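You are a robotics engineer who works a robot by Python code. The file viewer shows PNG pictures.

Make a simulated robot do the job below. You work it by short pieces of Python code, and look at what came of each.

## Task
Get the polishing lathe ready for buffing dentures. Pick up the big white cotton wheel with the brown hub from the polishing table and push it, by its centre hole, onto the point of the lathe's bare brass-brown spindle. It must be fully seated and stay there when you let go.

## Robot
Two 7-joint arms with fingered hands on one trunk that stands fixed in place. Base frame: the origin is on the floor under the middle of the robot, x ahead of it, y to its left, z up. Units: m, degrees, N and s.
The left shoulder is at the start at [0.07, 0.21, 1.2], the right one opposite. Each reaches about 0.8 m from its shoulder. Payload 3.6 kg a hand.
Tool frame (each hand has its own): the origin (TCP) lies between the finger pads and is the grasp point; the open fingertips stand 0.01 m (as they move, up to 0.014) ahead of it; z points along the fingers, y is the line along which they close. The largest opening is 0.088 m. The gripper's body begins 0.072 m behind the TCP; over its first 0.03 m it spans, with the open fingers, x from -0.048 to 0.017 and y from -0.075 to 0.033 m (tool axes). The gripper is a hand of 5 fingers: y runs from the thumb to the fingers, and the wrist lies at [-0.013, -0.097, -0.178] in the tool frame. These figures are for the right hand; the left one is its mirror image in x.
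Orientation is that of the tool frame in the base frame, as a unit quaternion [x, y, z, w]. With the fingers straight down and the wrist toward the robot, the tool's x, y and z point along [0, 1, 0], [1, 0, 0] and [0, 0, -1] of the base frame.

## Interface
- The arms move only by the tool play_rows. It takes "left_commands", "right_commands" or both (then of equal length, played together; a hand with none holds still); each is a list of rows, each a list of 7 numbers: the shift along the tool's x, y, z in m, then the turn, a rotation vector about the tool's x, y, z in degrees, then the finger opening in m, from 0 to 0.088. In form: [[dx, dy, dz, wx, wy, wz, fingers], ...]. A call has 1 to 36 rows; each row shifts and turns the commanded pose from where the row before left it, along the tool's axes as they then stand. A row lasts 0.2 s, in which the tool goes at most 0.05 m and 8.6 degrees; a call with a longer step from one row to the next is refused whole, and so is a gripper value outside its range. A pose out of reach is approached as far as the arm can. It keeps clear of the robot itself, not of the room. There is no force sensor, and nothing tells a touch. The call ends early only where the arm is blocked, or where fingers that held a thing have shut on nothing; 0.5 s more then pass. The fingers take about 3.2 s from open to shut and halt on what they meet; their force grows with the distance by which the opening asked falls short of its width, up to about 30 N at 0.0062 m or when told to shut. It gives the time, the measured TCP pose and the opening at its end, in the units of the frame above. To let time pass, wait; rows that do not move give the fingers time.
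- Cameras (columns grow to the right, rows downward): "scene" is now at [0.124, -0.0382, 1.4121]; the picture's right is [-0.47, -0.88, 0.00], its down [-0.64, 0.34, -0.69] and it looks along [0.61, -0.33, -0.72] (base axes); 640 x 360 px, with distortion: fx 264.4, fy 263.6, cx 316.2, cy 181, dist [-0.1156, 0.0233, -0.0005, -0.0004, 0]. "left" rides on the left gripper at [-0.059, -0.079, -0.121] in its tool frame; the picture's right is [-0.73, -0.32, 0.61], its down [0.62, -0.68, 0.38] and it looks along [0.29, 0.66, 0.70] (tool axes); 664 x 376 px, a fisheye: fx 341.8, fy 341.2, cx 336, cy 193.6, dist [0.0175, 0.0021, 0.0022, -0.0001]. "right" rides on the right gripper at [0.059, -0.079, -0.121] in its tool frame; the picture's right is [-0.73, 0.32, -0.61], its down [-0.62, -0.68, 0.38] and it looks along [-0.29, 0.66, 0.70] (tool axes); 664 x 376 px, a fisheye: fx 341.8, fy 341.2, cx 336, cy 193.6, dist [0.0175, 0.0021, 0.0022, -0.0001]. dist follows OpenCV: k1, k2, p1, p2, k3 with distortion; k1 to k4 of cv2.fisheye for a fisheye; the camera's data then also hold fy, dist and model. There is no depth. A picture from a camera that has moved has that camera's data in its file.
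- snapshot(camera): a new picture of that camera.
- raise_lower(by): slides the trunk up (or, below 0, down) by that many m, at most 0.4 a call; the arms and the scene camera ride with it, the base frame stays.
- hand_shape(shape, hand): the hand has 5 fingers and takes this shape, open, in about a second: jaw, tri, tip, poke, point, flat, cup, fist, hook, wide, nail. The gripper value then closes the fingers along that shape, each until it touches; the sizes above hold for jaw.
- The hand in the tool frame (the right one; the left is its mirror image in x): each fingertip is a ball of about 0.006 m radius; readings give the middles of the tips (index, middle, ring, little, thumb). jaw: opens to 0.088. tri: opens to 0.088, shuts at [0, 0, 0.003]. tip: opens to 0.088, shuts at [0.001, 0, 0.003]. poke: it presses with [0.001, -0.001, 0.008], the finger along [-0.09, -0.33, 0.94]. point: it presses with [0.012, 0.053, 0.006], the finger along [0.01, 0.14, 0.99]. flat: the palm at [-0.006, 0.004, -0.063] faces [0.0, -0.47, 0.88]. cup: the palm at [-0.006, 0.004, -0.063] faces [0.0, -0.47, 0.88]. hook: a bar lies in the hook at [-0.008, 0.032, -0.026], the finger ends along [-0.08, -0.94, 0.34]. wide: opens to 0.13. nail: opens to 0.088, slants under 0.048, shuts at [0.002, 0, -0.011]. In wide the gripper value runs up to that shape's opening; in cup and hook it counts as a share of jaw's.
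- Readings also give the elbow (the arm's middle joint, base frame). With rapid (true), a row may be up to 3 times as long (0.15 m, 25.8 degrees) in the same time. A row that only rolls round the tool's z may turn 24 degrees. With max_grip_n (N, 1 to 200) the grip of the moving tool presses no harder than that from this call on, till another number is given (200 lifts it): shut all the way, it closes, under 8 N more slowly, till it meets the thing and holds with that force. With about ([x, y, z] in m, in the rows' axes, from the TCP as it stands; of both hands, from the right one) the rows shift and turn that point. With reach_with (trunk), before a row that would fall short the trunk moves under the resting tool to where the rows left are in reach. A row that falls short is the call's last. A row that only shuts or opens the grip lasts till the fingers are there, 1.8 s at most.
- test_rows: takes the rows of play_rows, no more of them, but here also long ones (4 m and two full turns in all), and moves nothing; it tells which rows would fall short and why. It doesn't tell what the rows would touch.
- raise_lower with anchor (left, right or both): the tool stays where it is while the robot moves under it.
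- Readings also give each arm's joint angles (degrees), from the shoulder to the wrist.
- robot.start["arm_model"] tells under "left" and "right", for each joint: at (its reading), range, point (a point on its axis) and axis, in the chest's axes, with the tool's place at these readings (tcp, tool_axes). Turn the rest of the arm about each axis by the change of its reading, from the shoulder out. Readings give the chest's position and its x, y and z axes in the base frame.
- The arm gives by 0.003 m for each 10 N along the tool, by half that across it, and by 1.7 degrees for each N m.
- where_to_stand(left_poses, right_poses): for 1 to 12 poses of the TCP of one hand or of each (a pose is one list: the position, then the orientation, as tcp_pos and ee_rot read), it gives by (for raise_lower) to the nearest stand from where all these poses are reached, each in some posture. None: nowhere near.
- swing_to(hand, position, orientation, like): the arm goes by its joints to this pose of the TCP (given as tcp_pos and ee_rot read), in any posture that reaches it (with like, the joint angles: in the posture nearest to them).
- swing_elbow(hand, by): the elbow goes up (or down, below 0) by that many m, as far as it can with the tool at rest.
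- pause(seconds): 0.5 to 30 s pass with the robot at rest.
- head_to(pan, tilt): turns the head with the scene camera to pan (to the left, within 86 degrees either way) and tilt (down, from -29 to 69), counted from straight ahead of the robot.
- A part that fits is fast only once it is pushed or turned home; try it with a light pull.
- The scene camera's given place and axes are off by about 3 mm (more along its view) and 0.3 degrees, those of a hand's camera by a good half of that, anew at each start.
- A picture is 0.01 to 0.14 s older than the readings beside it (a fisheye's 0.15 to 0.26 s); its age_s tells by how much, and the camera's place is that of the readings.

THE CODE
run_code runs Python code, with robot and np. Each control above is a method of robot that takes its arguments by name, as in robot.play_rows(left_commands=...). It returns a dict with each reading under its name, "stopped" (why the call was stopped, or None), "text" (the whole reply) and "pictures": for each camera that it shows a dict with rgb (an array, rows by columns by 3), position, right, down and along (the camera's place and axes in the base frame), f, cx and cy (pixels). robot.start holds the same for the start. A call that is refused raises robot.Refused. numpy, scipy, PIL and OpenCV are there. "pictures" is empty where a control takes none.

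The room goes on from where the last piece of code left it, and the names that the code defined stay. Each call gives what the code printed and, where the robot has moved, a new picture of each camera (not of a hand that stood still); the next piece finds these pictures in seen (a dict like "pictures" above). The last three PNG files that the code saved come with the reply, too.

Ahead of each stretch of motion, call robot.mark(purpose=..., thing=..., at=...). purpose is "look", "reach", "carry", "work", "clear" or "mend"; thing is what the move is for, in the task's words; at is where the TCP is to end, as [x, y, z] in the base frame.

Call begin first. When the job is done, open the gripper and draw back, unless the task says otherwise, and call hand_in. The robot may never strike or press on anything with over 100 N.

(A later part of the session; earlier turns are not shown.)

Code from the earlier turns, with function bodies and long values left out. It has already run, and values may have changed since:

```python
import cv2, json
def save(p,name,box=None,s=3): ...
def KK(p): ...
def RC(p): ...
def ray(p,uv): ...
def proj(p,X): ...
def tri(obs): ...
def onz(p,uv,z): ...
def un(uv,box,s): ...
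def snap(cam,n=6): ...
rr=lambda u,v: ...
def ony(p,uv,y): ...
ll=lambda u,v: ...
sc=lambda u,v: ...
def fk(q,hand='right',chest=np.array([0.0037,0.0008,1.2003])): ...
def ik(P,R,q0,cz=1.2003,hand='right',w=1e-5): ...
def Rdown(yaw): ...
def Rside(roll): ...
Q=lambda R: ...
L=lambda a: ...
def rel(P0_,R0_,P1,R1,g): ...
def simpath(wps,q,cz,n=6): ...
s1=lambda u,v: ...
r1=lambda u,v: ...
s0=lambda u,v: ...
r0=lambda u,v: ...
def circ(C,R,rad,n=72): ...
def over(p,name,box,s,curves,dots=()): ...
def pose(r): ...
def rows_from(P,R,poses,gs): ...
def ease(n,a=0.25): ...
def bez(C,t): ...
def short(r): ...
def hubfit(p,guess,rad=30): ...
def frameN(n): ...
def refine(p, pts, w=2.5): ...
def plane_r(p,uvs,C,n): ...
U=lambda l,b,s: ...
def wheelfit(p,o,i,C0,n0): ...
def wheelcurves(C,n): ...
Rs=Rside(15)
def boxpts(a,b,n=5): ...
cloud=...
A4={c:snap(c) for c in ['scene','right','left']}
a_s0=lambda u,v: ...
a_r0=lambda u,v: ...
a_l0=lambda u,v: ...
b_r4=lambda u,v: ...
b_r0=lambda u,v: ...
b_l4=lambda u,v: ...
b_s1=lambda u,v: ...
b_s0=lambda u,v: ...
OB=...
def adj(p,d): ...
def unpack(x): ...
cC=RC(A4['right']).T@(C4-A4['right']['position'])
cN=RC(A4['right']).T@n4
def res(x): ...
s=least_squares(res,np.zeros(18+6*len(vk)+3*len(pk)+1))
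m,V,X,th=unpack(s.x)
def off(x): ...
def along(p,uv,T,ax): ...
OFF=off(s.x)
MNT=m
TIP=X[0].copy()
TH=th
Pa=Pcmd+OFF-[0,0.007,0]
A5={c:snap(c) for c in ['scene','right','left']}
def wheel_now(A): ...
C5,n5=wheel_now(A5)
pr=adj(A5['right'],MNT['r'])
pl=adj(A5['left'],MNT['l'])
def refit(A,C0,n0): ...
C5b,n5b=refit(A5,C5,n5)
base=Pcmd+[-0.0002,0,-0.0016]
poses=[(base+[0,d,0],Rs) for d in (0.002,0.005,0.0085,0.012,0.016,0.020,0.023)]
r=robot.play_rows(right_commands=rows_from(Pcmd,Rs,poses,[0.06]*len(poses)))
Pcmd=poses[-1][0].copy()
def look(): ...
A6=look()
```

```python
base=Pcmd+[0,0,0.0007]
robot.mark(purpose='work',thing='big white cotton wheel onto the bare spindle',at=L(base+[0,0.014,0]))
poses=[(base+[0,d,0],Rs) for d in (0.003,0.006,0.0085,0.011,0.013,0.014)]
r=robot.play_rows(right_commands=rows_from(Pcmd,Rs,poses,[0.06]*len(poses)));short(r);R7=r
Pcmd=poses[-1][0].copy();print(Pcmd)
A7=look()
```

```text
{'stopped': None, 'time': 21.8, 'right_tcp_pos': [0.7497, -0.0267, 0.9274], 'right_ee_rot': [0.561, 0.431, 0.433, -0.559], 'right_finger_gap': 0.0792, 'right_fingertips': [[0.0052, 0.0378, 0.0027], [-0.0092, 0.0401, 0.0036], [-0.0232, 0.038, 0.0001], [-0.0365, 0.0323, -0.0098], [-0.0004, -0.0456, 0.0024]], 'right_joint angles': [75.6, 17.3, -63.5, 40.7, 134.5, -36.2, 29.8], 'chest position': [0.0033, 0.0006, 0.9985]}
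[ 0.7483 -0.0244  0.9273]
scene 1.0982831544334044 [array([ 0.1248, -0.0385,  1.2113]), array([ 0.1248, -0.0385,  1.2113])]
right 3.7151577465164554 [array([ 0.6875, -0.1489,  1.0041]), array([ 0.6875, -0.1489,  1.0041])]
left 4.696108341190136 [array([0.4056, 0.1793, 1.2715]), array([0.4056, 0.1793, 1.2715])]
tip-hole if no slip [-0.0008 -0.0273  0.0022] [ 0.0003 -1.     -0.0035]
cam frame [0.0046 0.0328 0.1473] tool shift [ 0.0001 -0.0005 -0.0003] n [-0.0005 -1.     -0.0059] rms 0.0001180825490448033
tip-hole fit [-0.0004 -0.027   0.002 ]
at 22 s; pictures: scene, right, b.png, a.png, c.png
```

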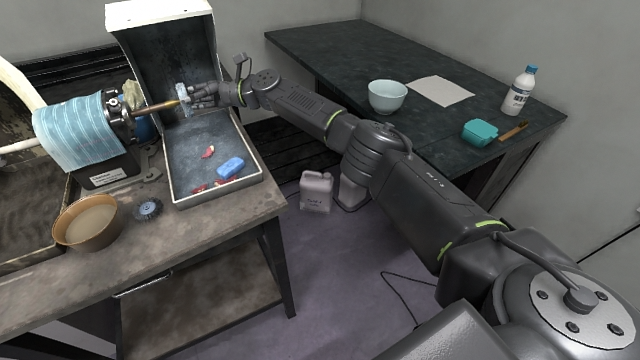

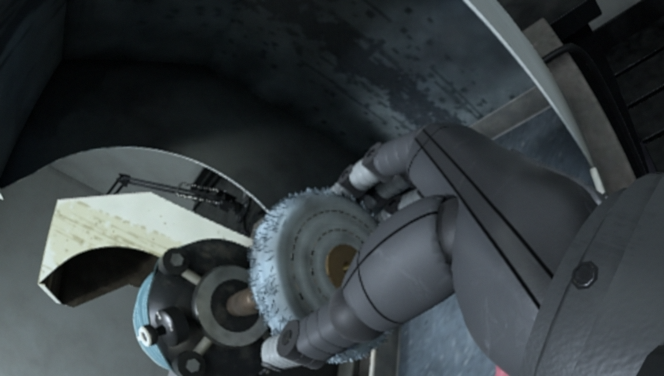

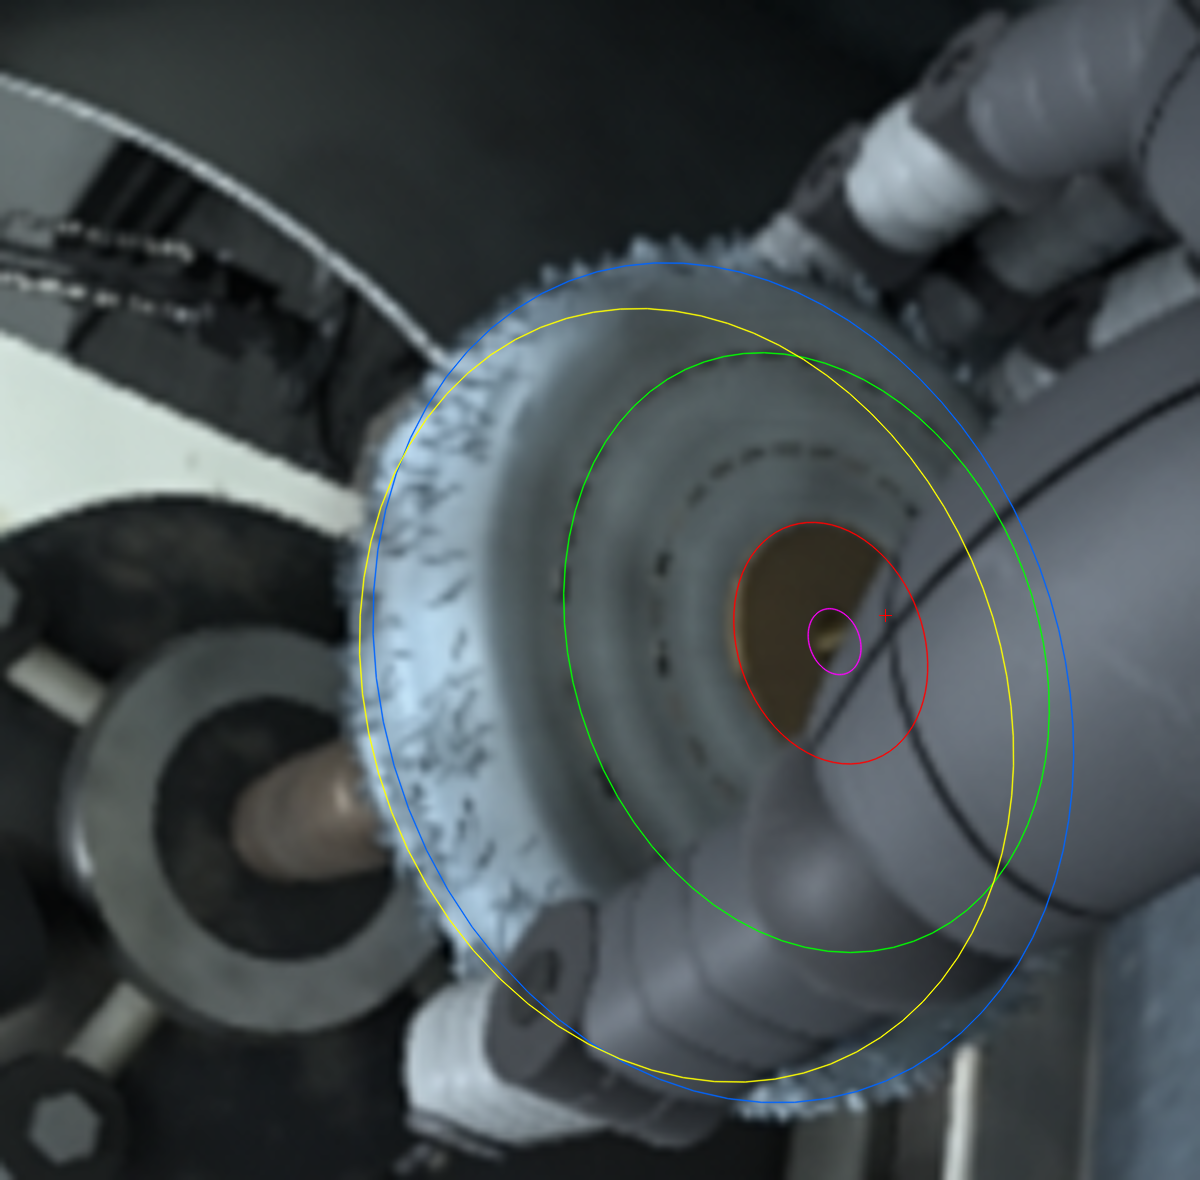

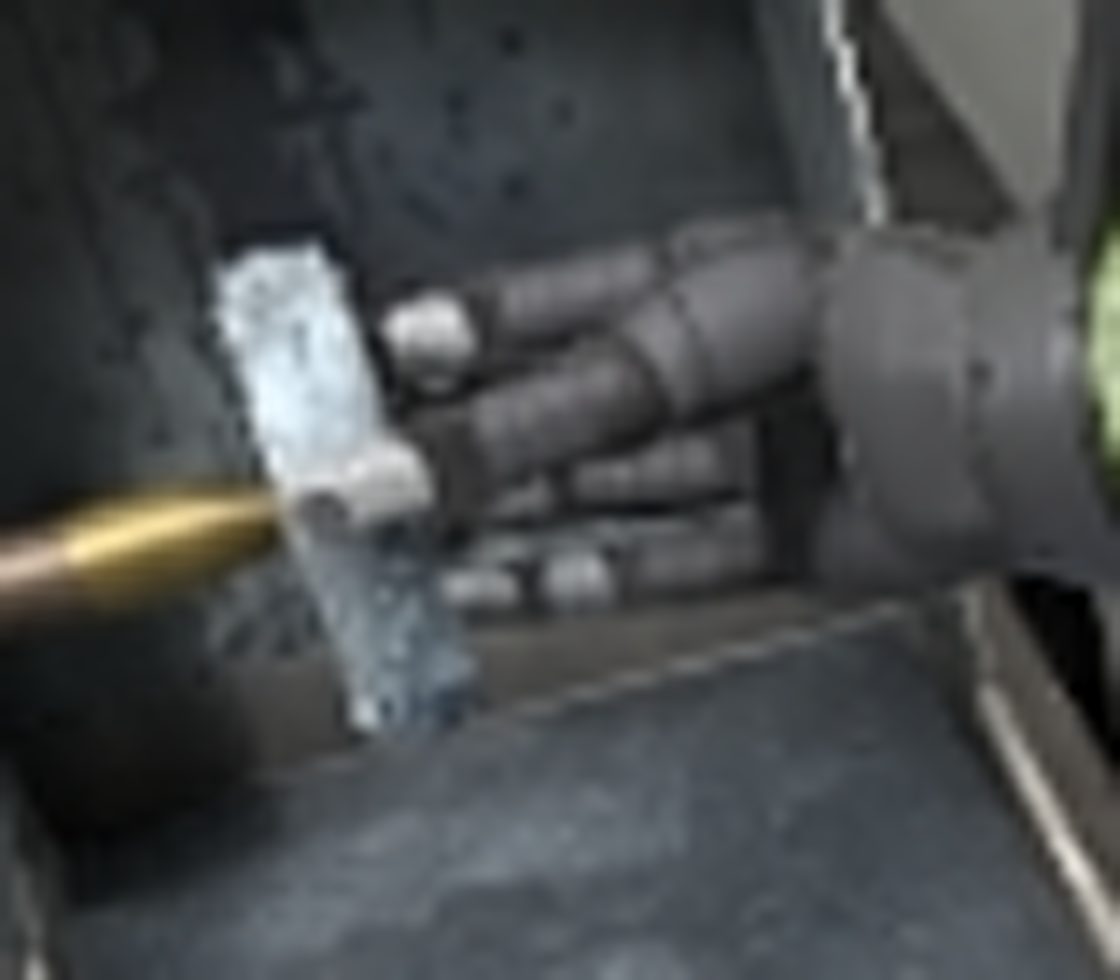

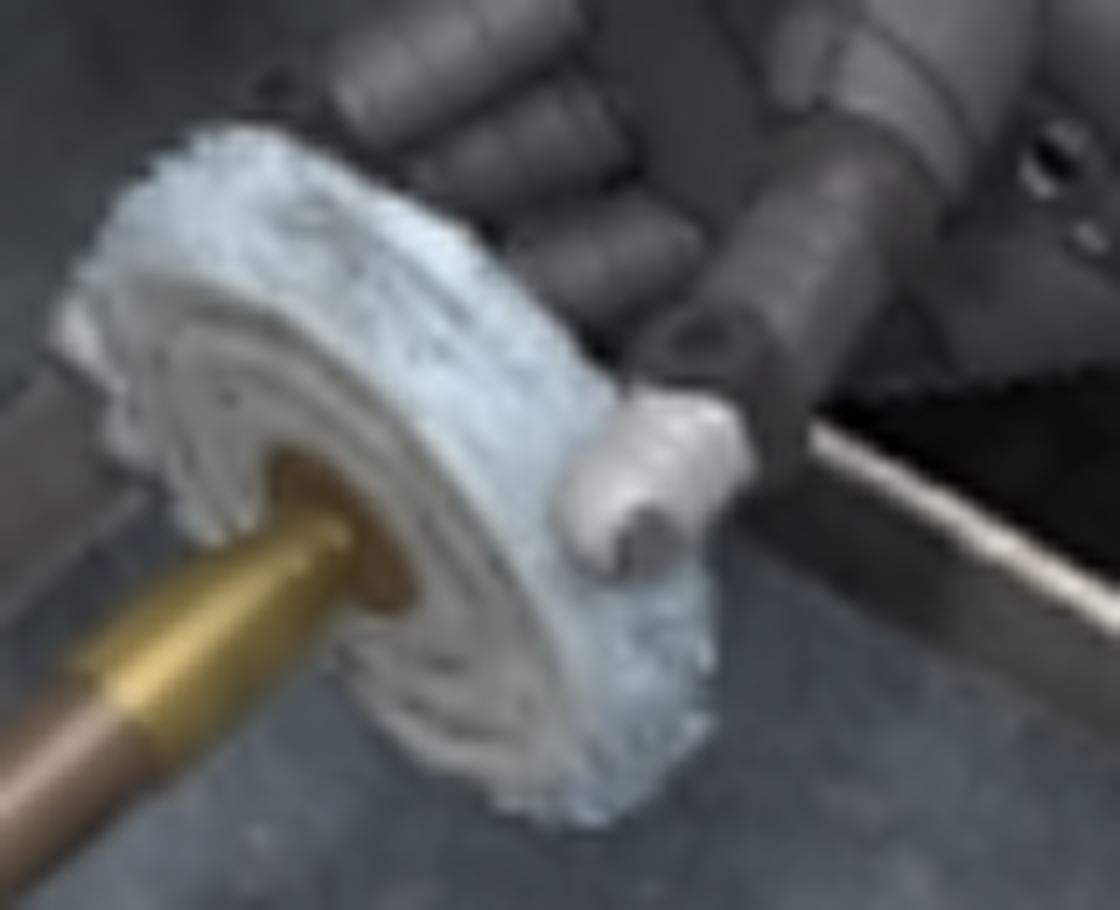

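```python
base=Pcmd.copy()
robot.mark(purpose='work',thing='big white cotton wheel onto the bare spindle',at=L(base+[0,0.002,0]))
poses=[(base+[0,d,0],Rs) for d in (0.002,0.0037,0.005,0.005)]
r=robot.play_rows(right_commands=rows_from(Pcmd,Rs,poses,[0.06]*len(poses)));short(r);R8=r
Pcmd=poses[-1][0].copy();print(Pcmd)
A8=look()
def shift(pa,pb,box):
    f=lambda p:p['rgb'].astype(np.float32).mean(2)
    a=f(pa)[box[1]:box[3],box[0]:box[2]];W=np.array([[1,0,box[0]],[0,1,box[1]]],np.float32)
    cc,W=cv2.findTransformECC(a,f(pb),W,cv2.MOTION_TRANSLATION,(3,100,1e-6),None,1);return (W[:,2]-box[:2]).round(2),round(cc,3)
def cmp(A,B):
    print('left wheel',shift(A['left'],B['left'],(492,12,522,40)),'spindle',shift(A['left'],B['left'],(440,45,495,90)),'right motor',shift(A['right'],B['right'],(150,240,225,370)),'in hand',shift(A['right'],B['right'],(255,215,335,295)))
cmp(A7,A8)
print('px per mm y: left',proj(pl,TIP+[0,.031,0])-proj(pl,TIP+[0,.03,0]),'right',proj(A8['right'],X[1]-[0,.001,0])-proj(A8['right'],X[1]))
```

```text
{'stopped': None, 'time': 22.8, 'right_tcp_pos': [0.7497, -0.0263, 0.9274], 'right_ee_rot': [0.561, 0.43, 0.433, -0.559], 'right_finger_gap': 0.0796, 'right_fingertips': [[0.0052, 0.0378, 0.0027], [-0.0092, 0.0401, 0.0036], [-0.0232, 0.038, 0.0001], [-0.0365, 0.0323, -0.0098], [-0.0004, -0.0456, 0.0024]], 'right_joint angles': [75.6, 17.2, -63.6, 41.0, 134.2, -35.7, 30.3], 'chest position': [0.0023, -0.0025, 0.9995]}
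[ 0.7483 -0.0194  0.9273]
scene 1.0969576497068103 [array([ 0.1247, -0.0404,  1.2112]), array([ 0.1247, -0.0404,  1.2112])]
right 1.3784617254792475 [array([ 0.6867, -0.1475,  1.0041]), array([ 0.6867, -0.1475,  1.0041])]
left 2.301380134990616 [array([0.4049, 0.1781, 1.2732]), array([0.4049, 0.1781, 1.2732])]
tip-hole if no slip [-0.0003 -0.0288  0.002 ] [-0.0029 -1.     -0.0064]
cam frame [0.005  0.0325 0.1462] tool shift [ 0.0003 -0.0009 -0.0015] n [ 0.0062 -1.     -0.0047] rms 0.00011483504382451275
tip-hole fit [ 0.0007 -0.0273  0.0014]
left wheel (array([-0.76,  0.65]), 0.974) spindle (array([-0.7 ,  0.61]), 0.976) right motor (array([-0.12,  0.66]), 0.997) in hand (array([ 0.49, -0.21]), 0.993)
px per mm y: left [-0.4694  0.4018] right [ 0.4997 -0.1615]
at 23 s; pictures: scene, b.png, a.png, c.png
```

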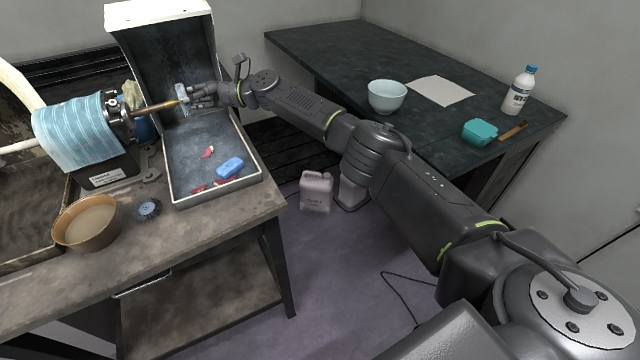

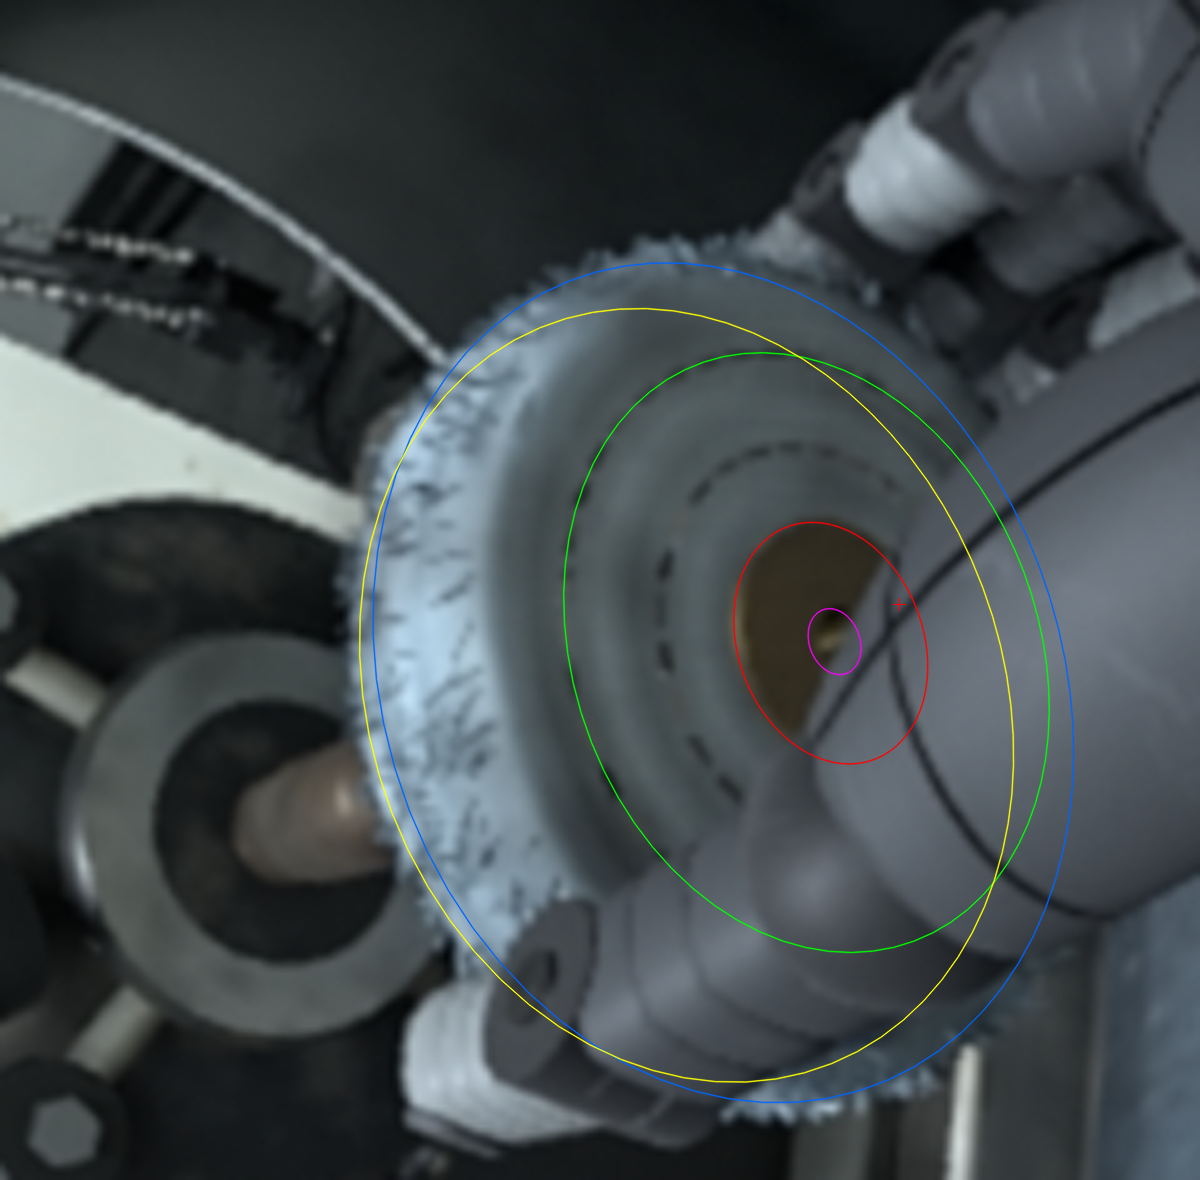

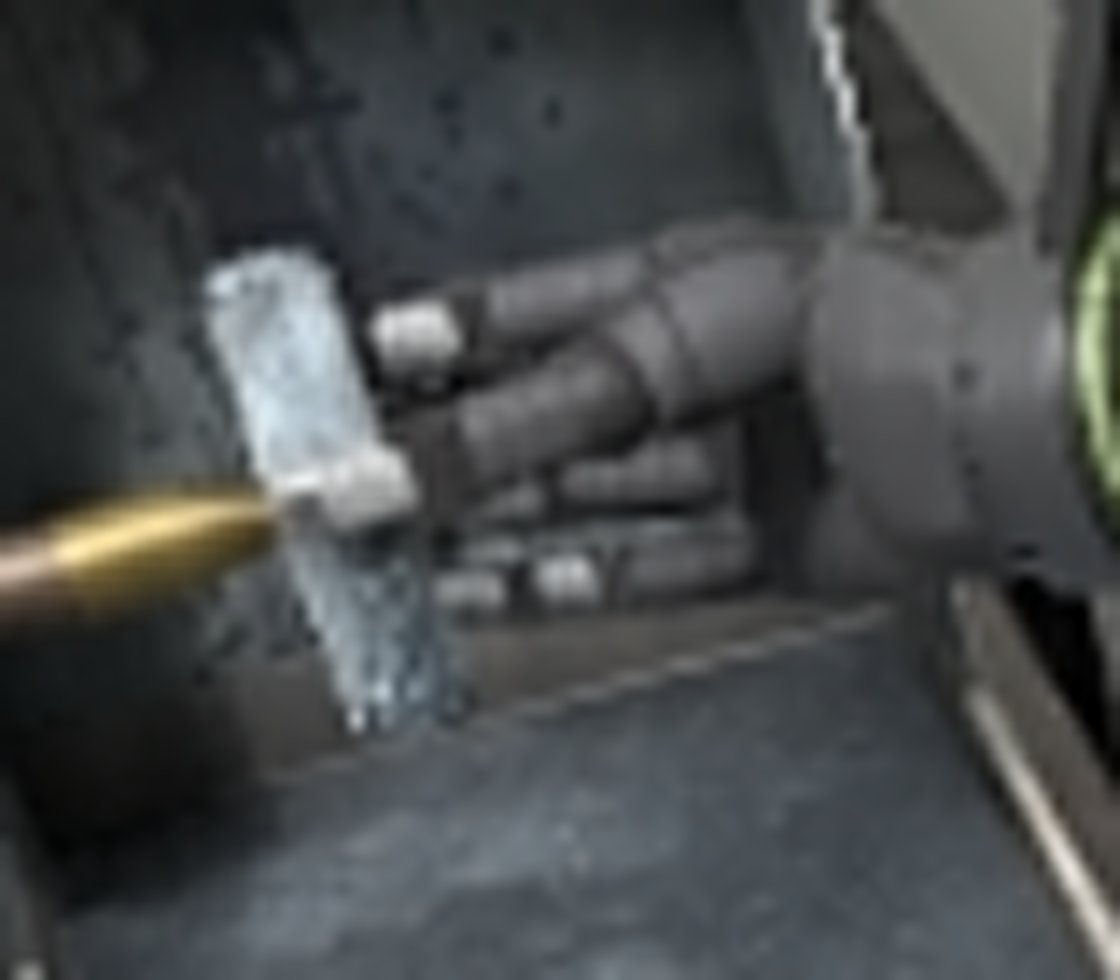

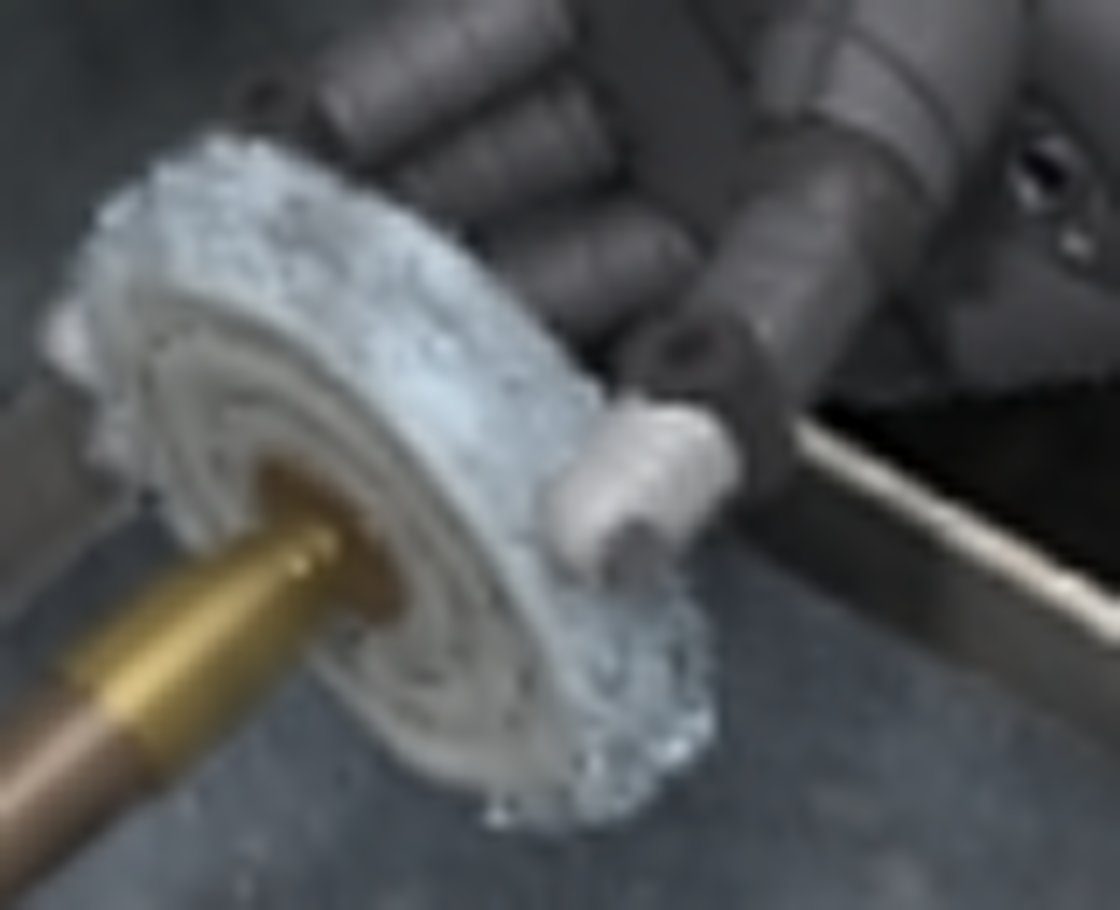

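```python
base=Pcmd.copy()
robot.mark(purpose='work',thing='big white cotton wheel, light pull to check the seat',at=L(base+[0,-0.008,0]))
poses=[(base+[0,d,0],Rs) for d in (-0.004,-0.0075,-0.0097,-0.0097)]
r=robot.play_rows(right_commands=rows_from(Pcmd,Rs,poses,[0.06]*len(poses)));short(r);R9=r
Pcmd=poses[-1][0].copy();print(Pcmd)
A9=look();cmp(A8,A9);print('spindle vs unloaded',shift(A6['left'],A9['left'],(440,45,495,90)),shift(A6['left'],A7['left'],(440,45,495,90)),shift(A6['left'],A8['left'],(440,45,495,90)))
```

```text
{'stopped': None, 'time': 24.0, 'right_tcp_pos': [0.7496, -0.027, 0.9273], 'right_ee_rot': [0.561, 0.431, 0.433, -0.559], 'right_finger_gap': 0.0797, 'right_fingertips': [[0.0052, 0.0378, 0.0027], [-0.0089, 0.0411, 0.0038], [-0.0232, 0.038, 0.0001], [-0.0365, 0.0323, -0.0098], [0.0017, -0.0463, 0.0027]], 'right_joint angles': [75.4, 17.7, -63.2, 41.2, 134.1, -36.2, 30.1], 'chest position': [0.003, 0.0007, 0.9988]}
[ 0.7483 -0.0291  0.9273]
scene 1.0965556505132912 [array([ 0.1254, -0.037 ,  1.2113]), array([ 0.1254, -0.037 ,  1.2113])]
right 3.1525280477287767 [array([ 0.6866, -0.1482,  1.0052]), array([ 0.6866, -0.1482,  1.0052])]
left 2.4019043240467814 [array([0.404 , 0.1815, 1.2731]), array([0.404 , 0.1815, 1.2731])]
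tip-hole if no slip [ 0.0001 -0.0281  0.001 ] [ 0.0003 -1.     -0.0048]
cam frame [0.0046 0.0327 0.1471] tool shift [ 0.0002 -0.0006 -0.0005] n [ 0.0046 -1.     -0.0088] rms 0.0001163748250765723
tip-hole fit [ 0.0006 -0.0276  0.0005]
left wheel (array([ 0.97, -0.71]), 0.977) spindle (array([ 0.9 , -0.88]), 0.978) right motor (array([-0.22, -0.67]), 0.997) in hand (array([-0.68, -0.06]), 0.993)
spindle vs unloaded (array([ 0.11, -0.08]), 0.995) (array([-0.06,  0.19]), 0.993) (array([-0.8,  0.8]), 0.975)
at 24 s; pictures: scene, left, b.png, a.png, c.png
```

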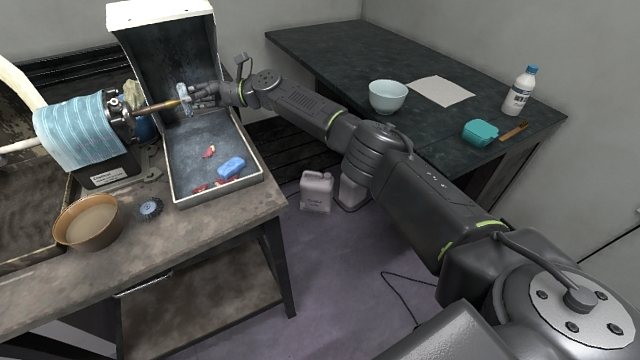

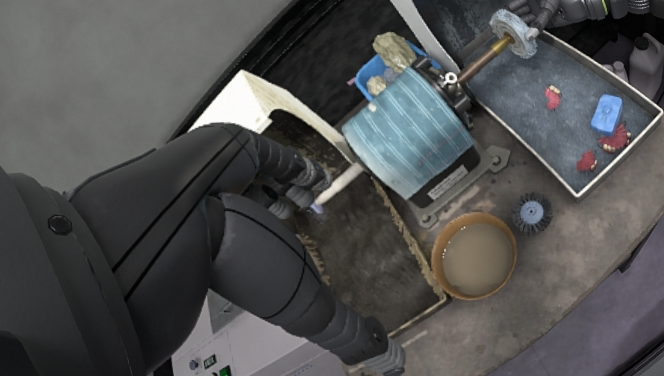

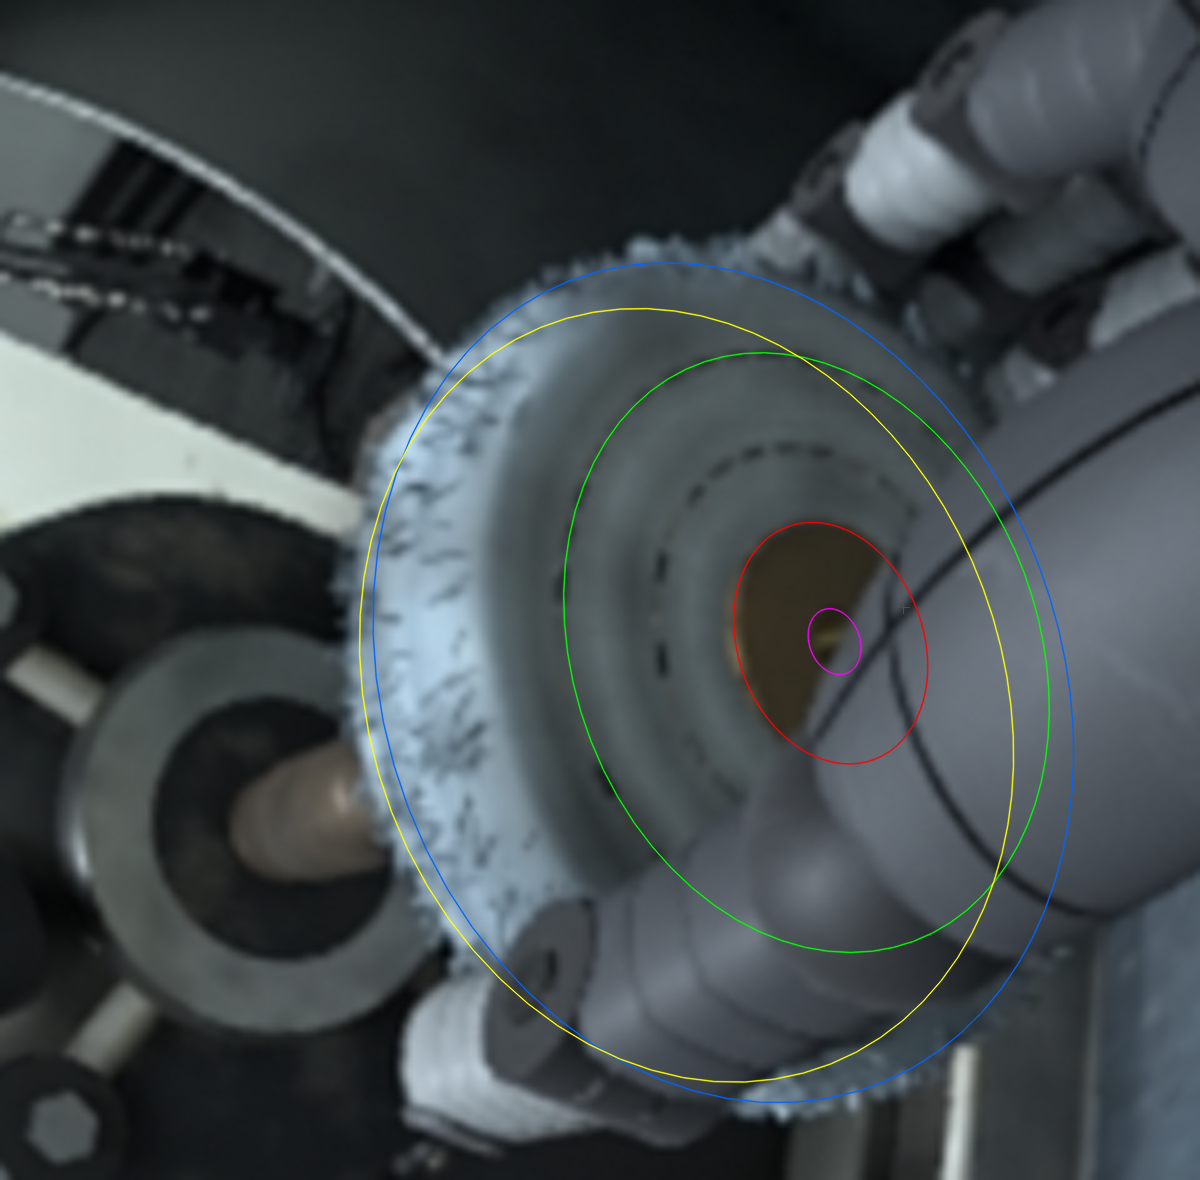

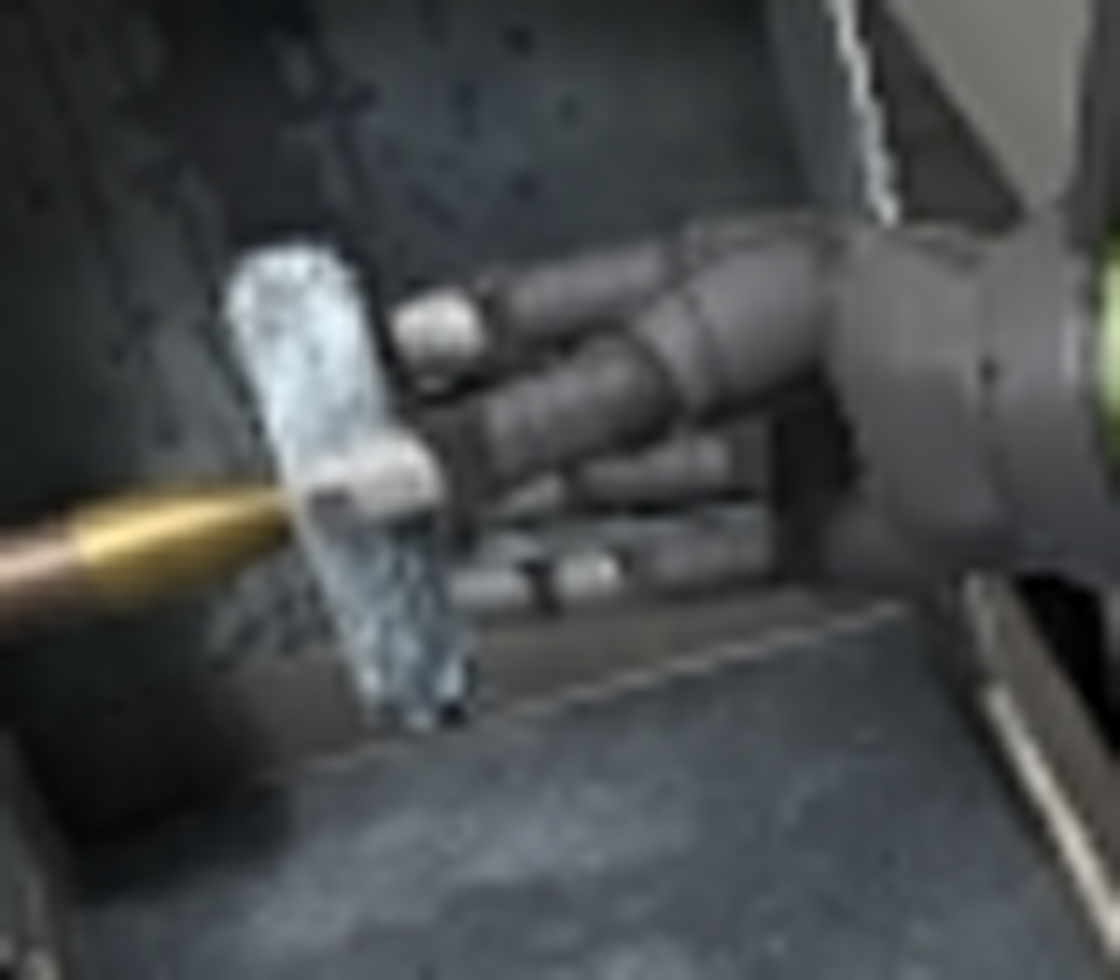

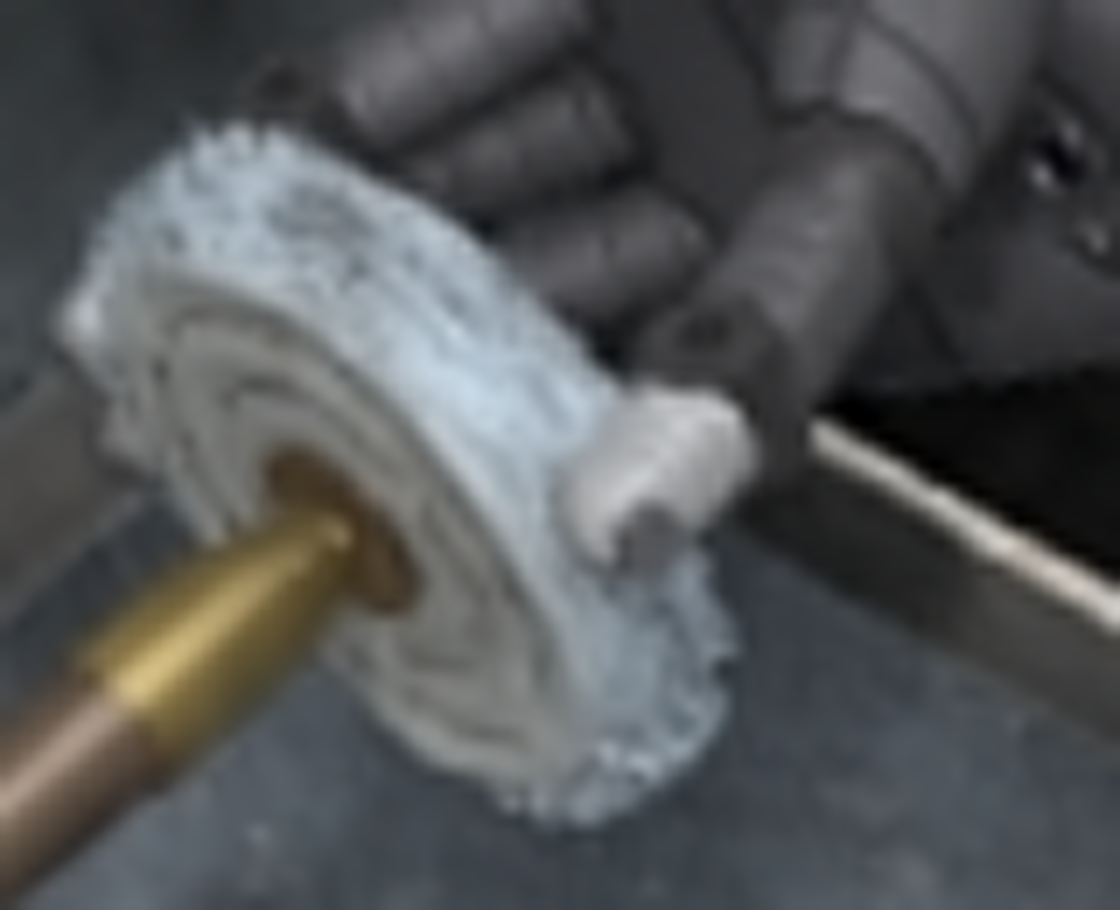

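```python
Pn=Pcmd+[0,0.0012,0];Pe=np.array([0.62,-0.18,0.96])
robot.mark(purpose='clear',thing='big white cotton wheel',at=L(Pe))
P1=Pn+[0,-0.028,0]
poses=[(Pn,Rs),(Pn,Rs)]+[(Pn+[0,-d,0],Rs) for d in (0.005,0.015,0.028)]
tt=np.cumsum([1,1,1,1,1,1,.8,.55,.25]);tt/=tt[-1]
poses+=[(bez([P1,P1+[0,-0.055,0],Pe],t),Rs) for t in tt]
rows=rows_from(Pcmd,Rs,poses,[0.06]+[0.102]*(len(poses)-1))
rows[1]=[0,0,0,0,0,0,0.102]
cl=np.r_[cloud[:250],boxpts([-.048,-.066,-.045],[.02,.067,.006])]
for P,R in poses:
    W=cl@R.T+P;m=W[:,1]<-0.12;print(P,W[m,0].max().round(3) if m.any() else None)
t=robot.test_rows(right_commands=rows)['text'];print(t)
if 'every row' in t:
    r=robot.play_rows(right_commands=rows);short(r)
    A10={c:snap(c) for c in ['scene','right','left']}
    print('left wheel',shift(A9['left'],A10['left'],(492,12,522,40)),'spindle',shift(A9['left'],A10['left'],(440,45,495,90)))
    save(A10['scene'],'a.png',(160,65,240,135),14);save(A10['left'],'c.png',(485,0,565,65),14)
    u=proj(A10['right'],TIP+[0,.02,0]).astype(int);save(A10['right'],'b.png',(max(0,u[0]-90),max(0,u[1]-80),u[0]+80,u[1]+90),6)
```

```text
[ 0.7483 -0.0279  0.9273] 0.785
[ 0.7483 -0.0279  0.9273] 0.785
[ 0.7483 -0.0329  0.9273] 0.785
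[ 0.7483 -0.0429  0.9273] 0.785
[ 0.7483 -0.0559  0.9273] 0.809
[ 0.7461 -0.0706  0.9278] 0.807
[ 0.7394 -0.0858  0.9295] 0.809
[ 0.7283 -0.1015  0.9324] 0.798
[ 0.7128 -0.1177  0.9363] 0.783
[ 0.6928 -0.1344  0.9414] 0.763
[ 0.6683 -0.1515  0.9477] 0.738
[ 0.6456 -0.1656  0.9535] 0.715
[ 0.6283 -0.1755  0.9579] 0.698
[ 0.62 -0.18  0.96] 0.69
every row is in reach
right fingertips at the last pose, as now bent (base frame): [[0.657, -0.177, 0.955], [0.656, -0.176, 0.941], [0.65, -0.18, 0.928], [0.641, -0.19, 0.916], [0.575, -0.178, 0.973]]
{'stopped': None, 'time': 28.8, 'right_tcp_pos': [0.6177, -0.1802, 0.9614], 'right_ee_rot': [0.56, 0.432, 0.432, -0.56], 'right_finger_gap': 0.1012, 'right_fingertips': [[0.004, 0.0569, -0.0029], [-0.0101, 0.0572, 0.0003], [-0.0233, 0.0582, -0.0046], [-0.0361, 0.0518, -0.0181], [0.0012, -0.057, -0.0019]], 'right_joint angles': [67.6, 58.1, -62.5, 87.4, 138.5, -32.5, 41.0], 'chest position': [0.0039, -0.0012, 1.0007]}
scene 1.0967165894426283 [array([ 0.1239, -0.0385,  1.2126]), array([ 0.1239, -0.0385,  1.2126])]
right 1.211054840221013 [array([ 0.5573, -0.3026,  1.0389]), array([ 0.5573, -0.3026,  1.0389])]
left 2.2429561719904387 [array([0.4057, 0.1797, 1.2721]), array([0.4057, 0.1797, 1.2721])]
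left wheel (array([-0.58,  0.27]), 0.96) spindle (array([-0.59,  0.27]), 0.973)
at 29 s; pictures: scene, right, a.png, c.png, b.png
```

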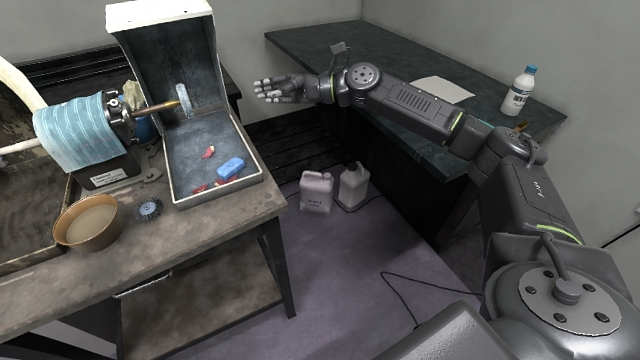

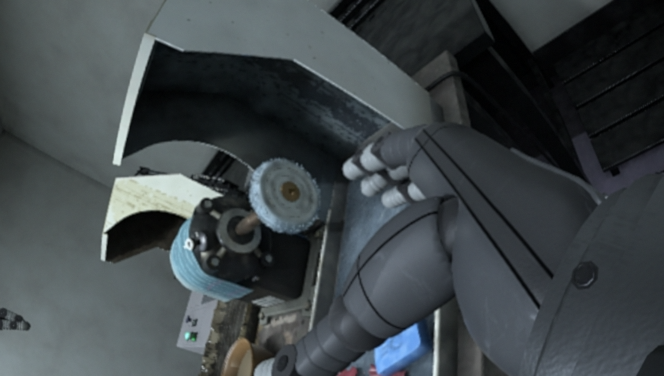

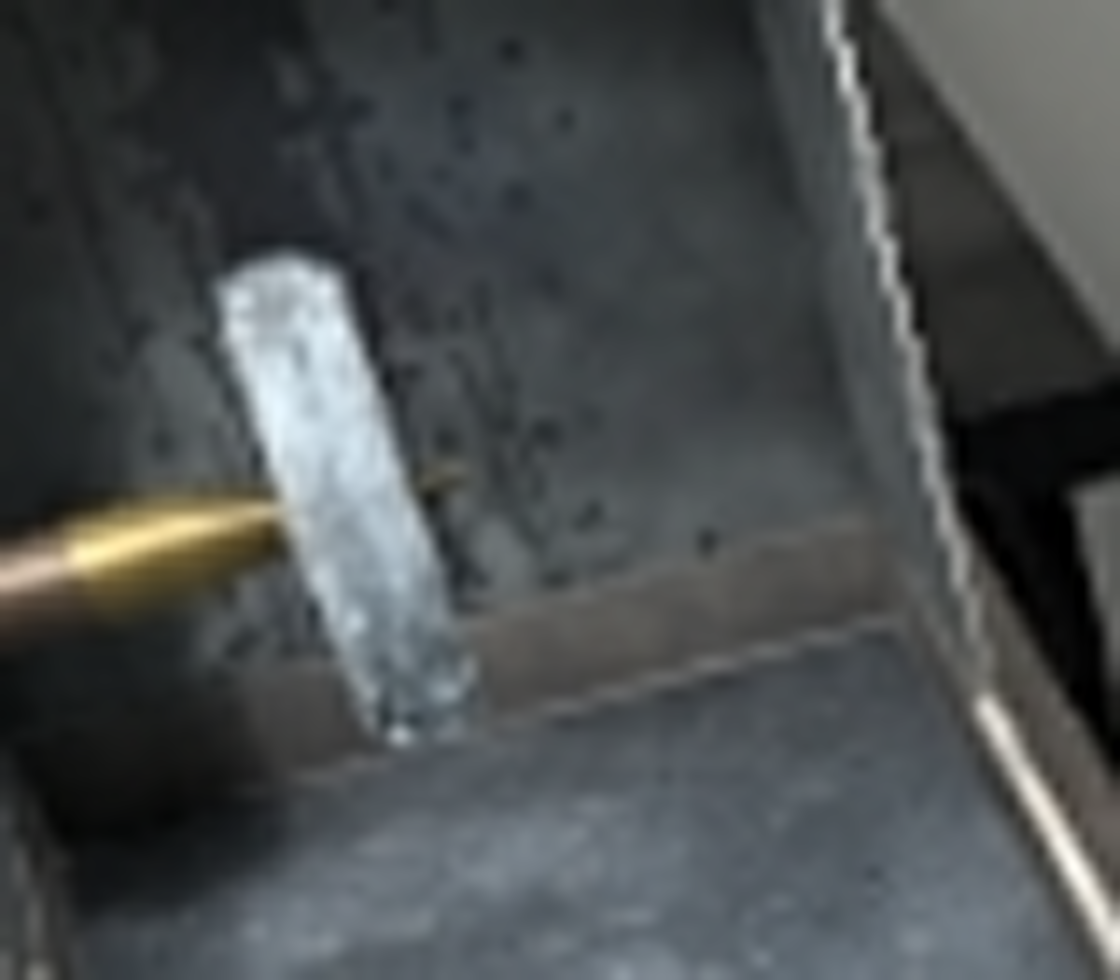

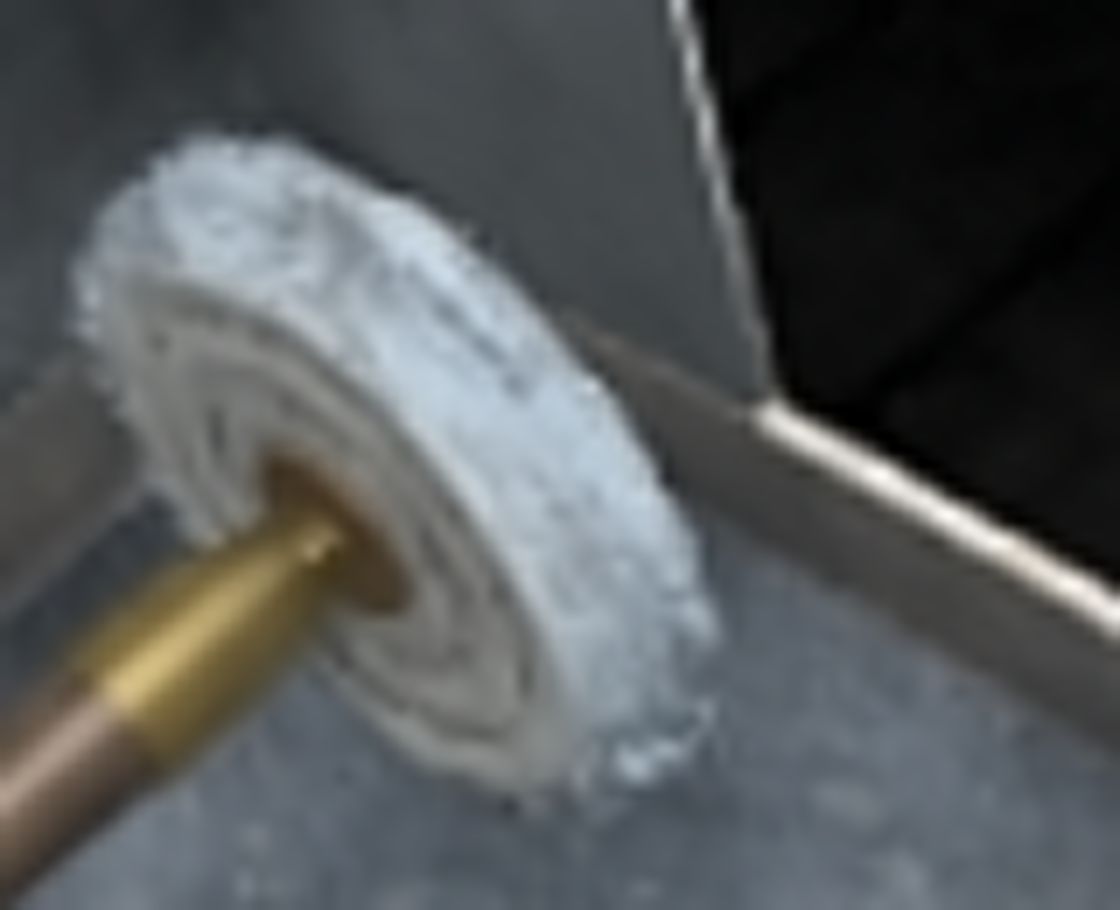

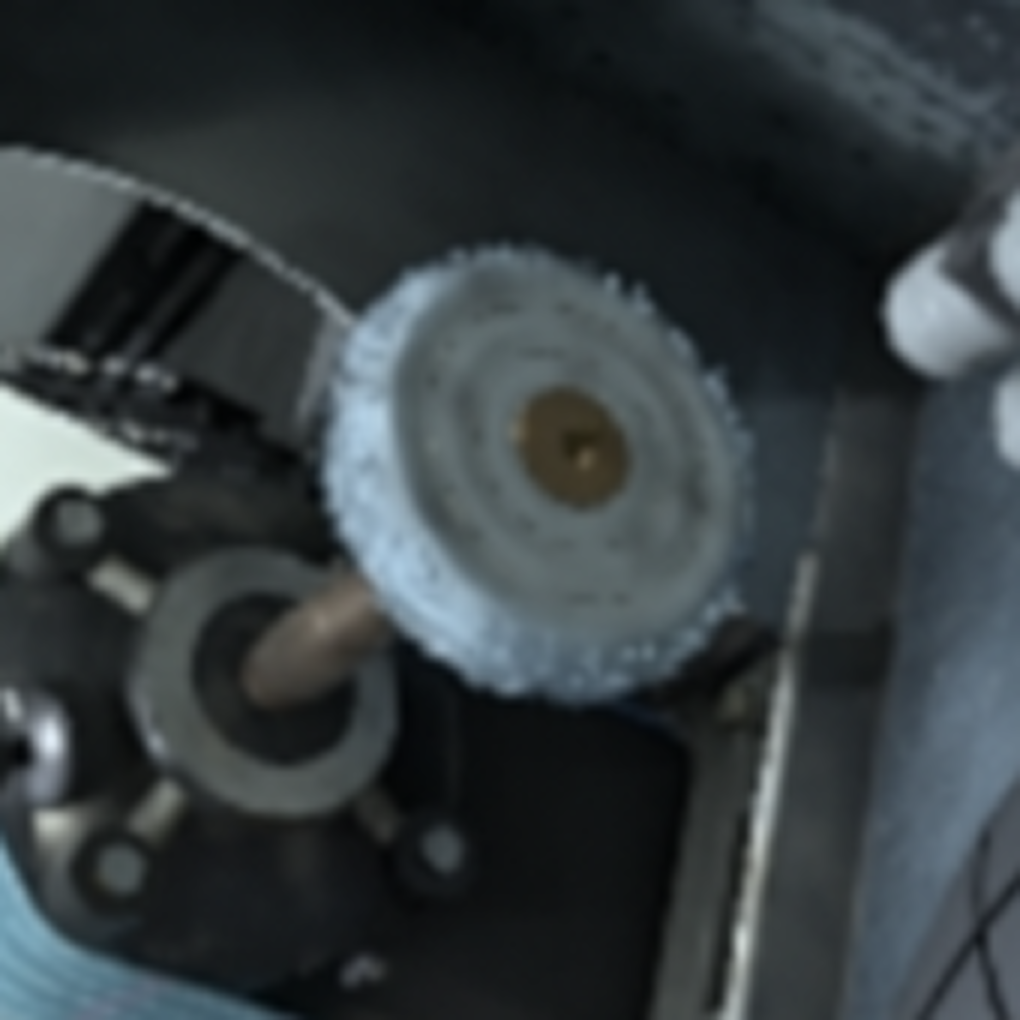

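Request:
hand_in()

```text
Handed in.
```

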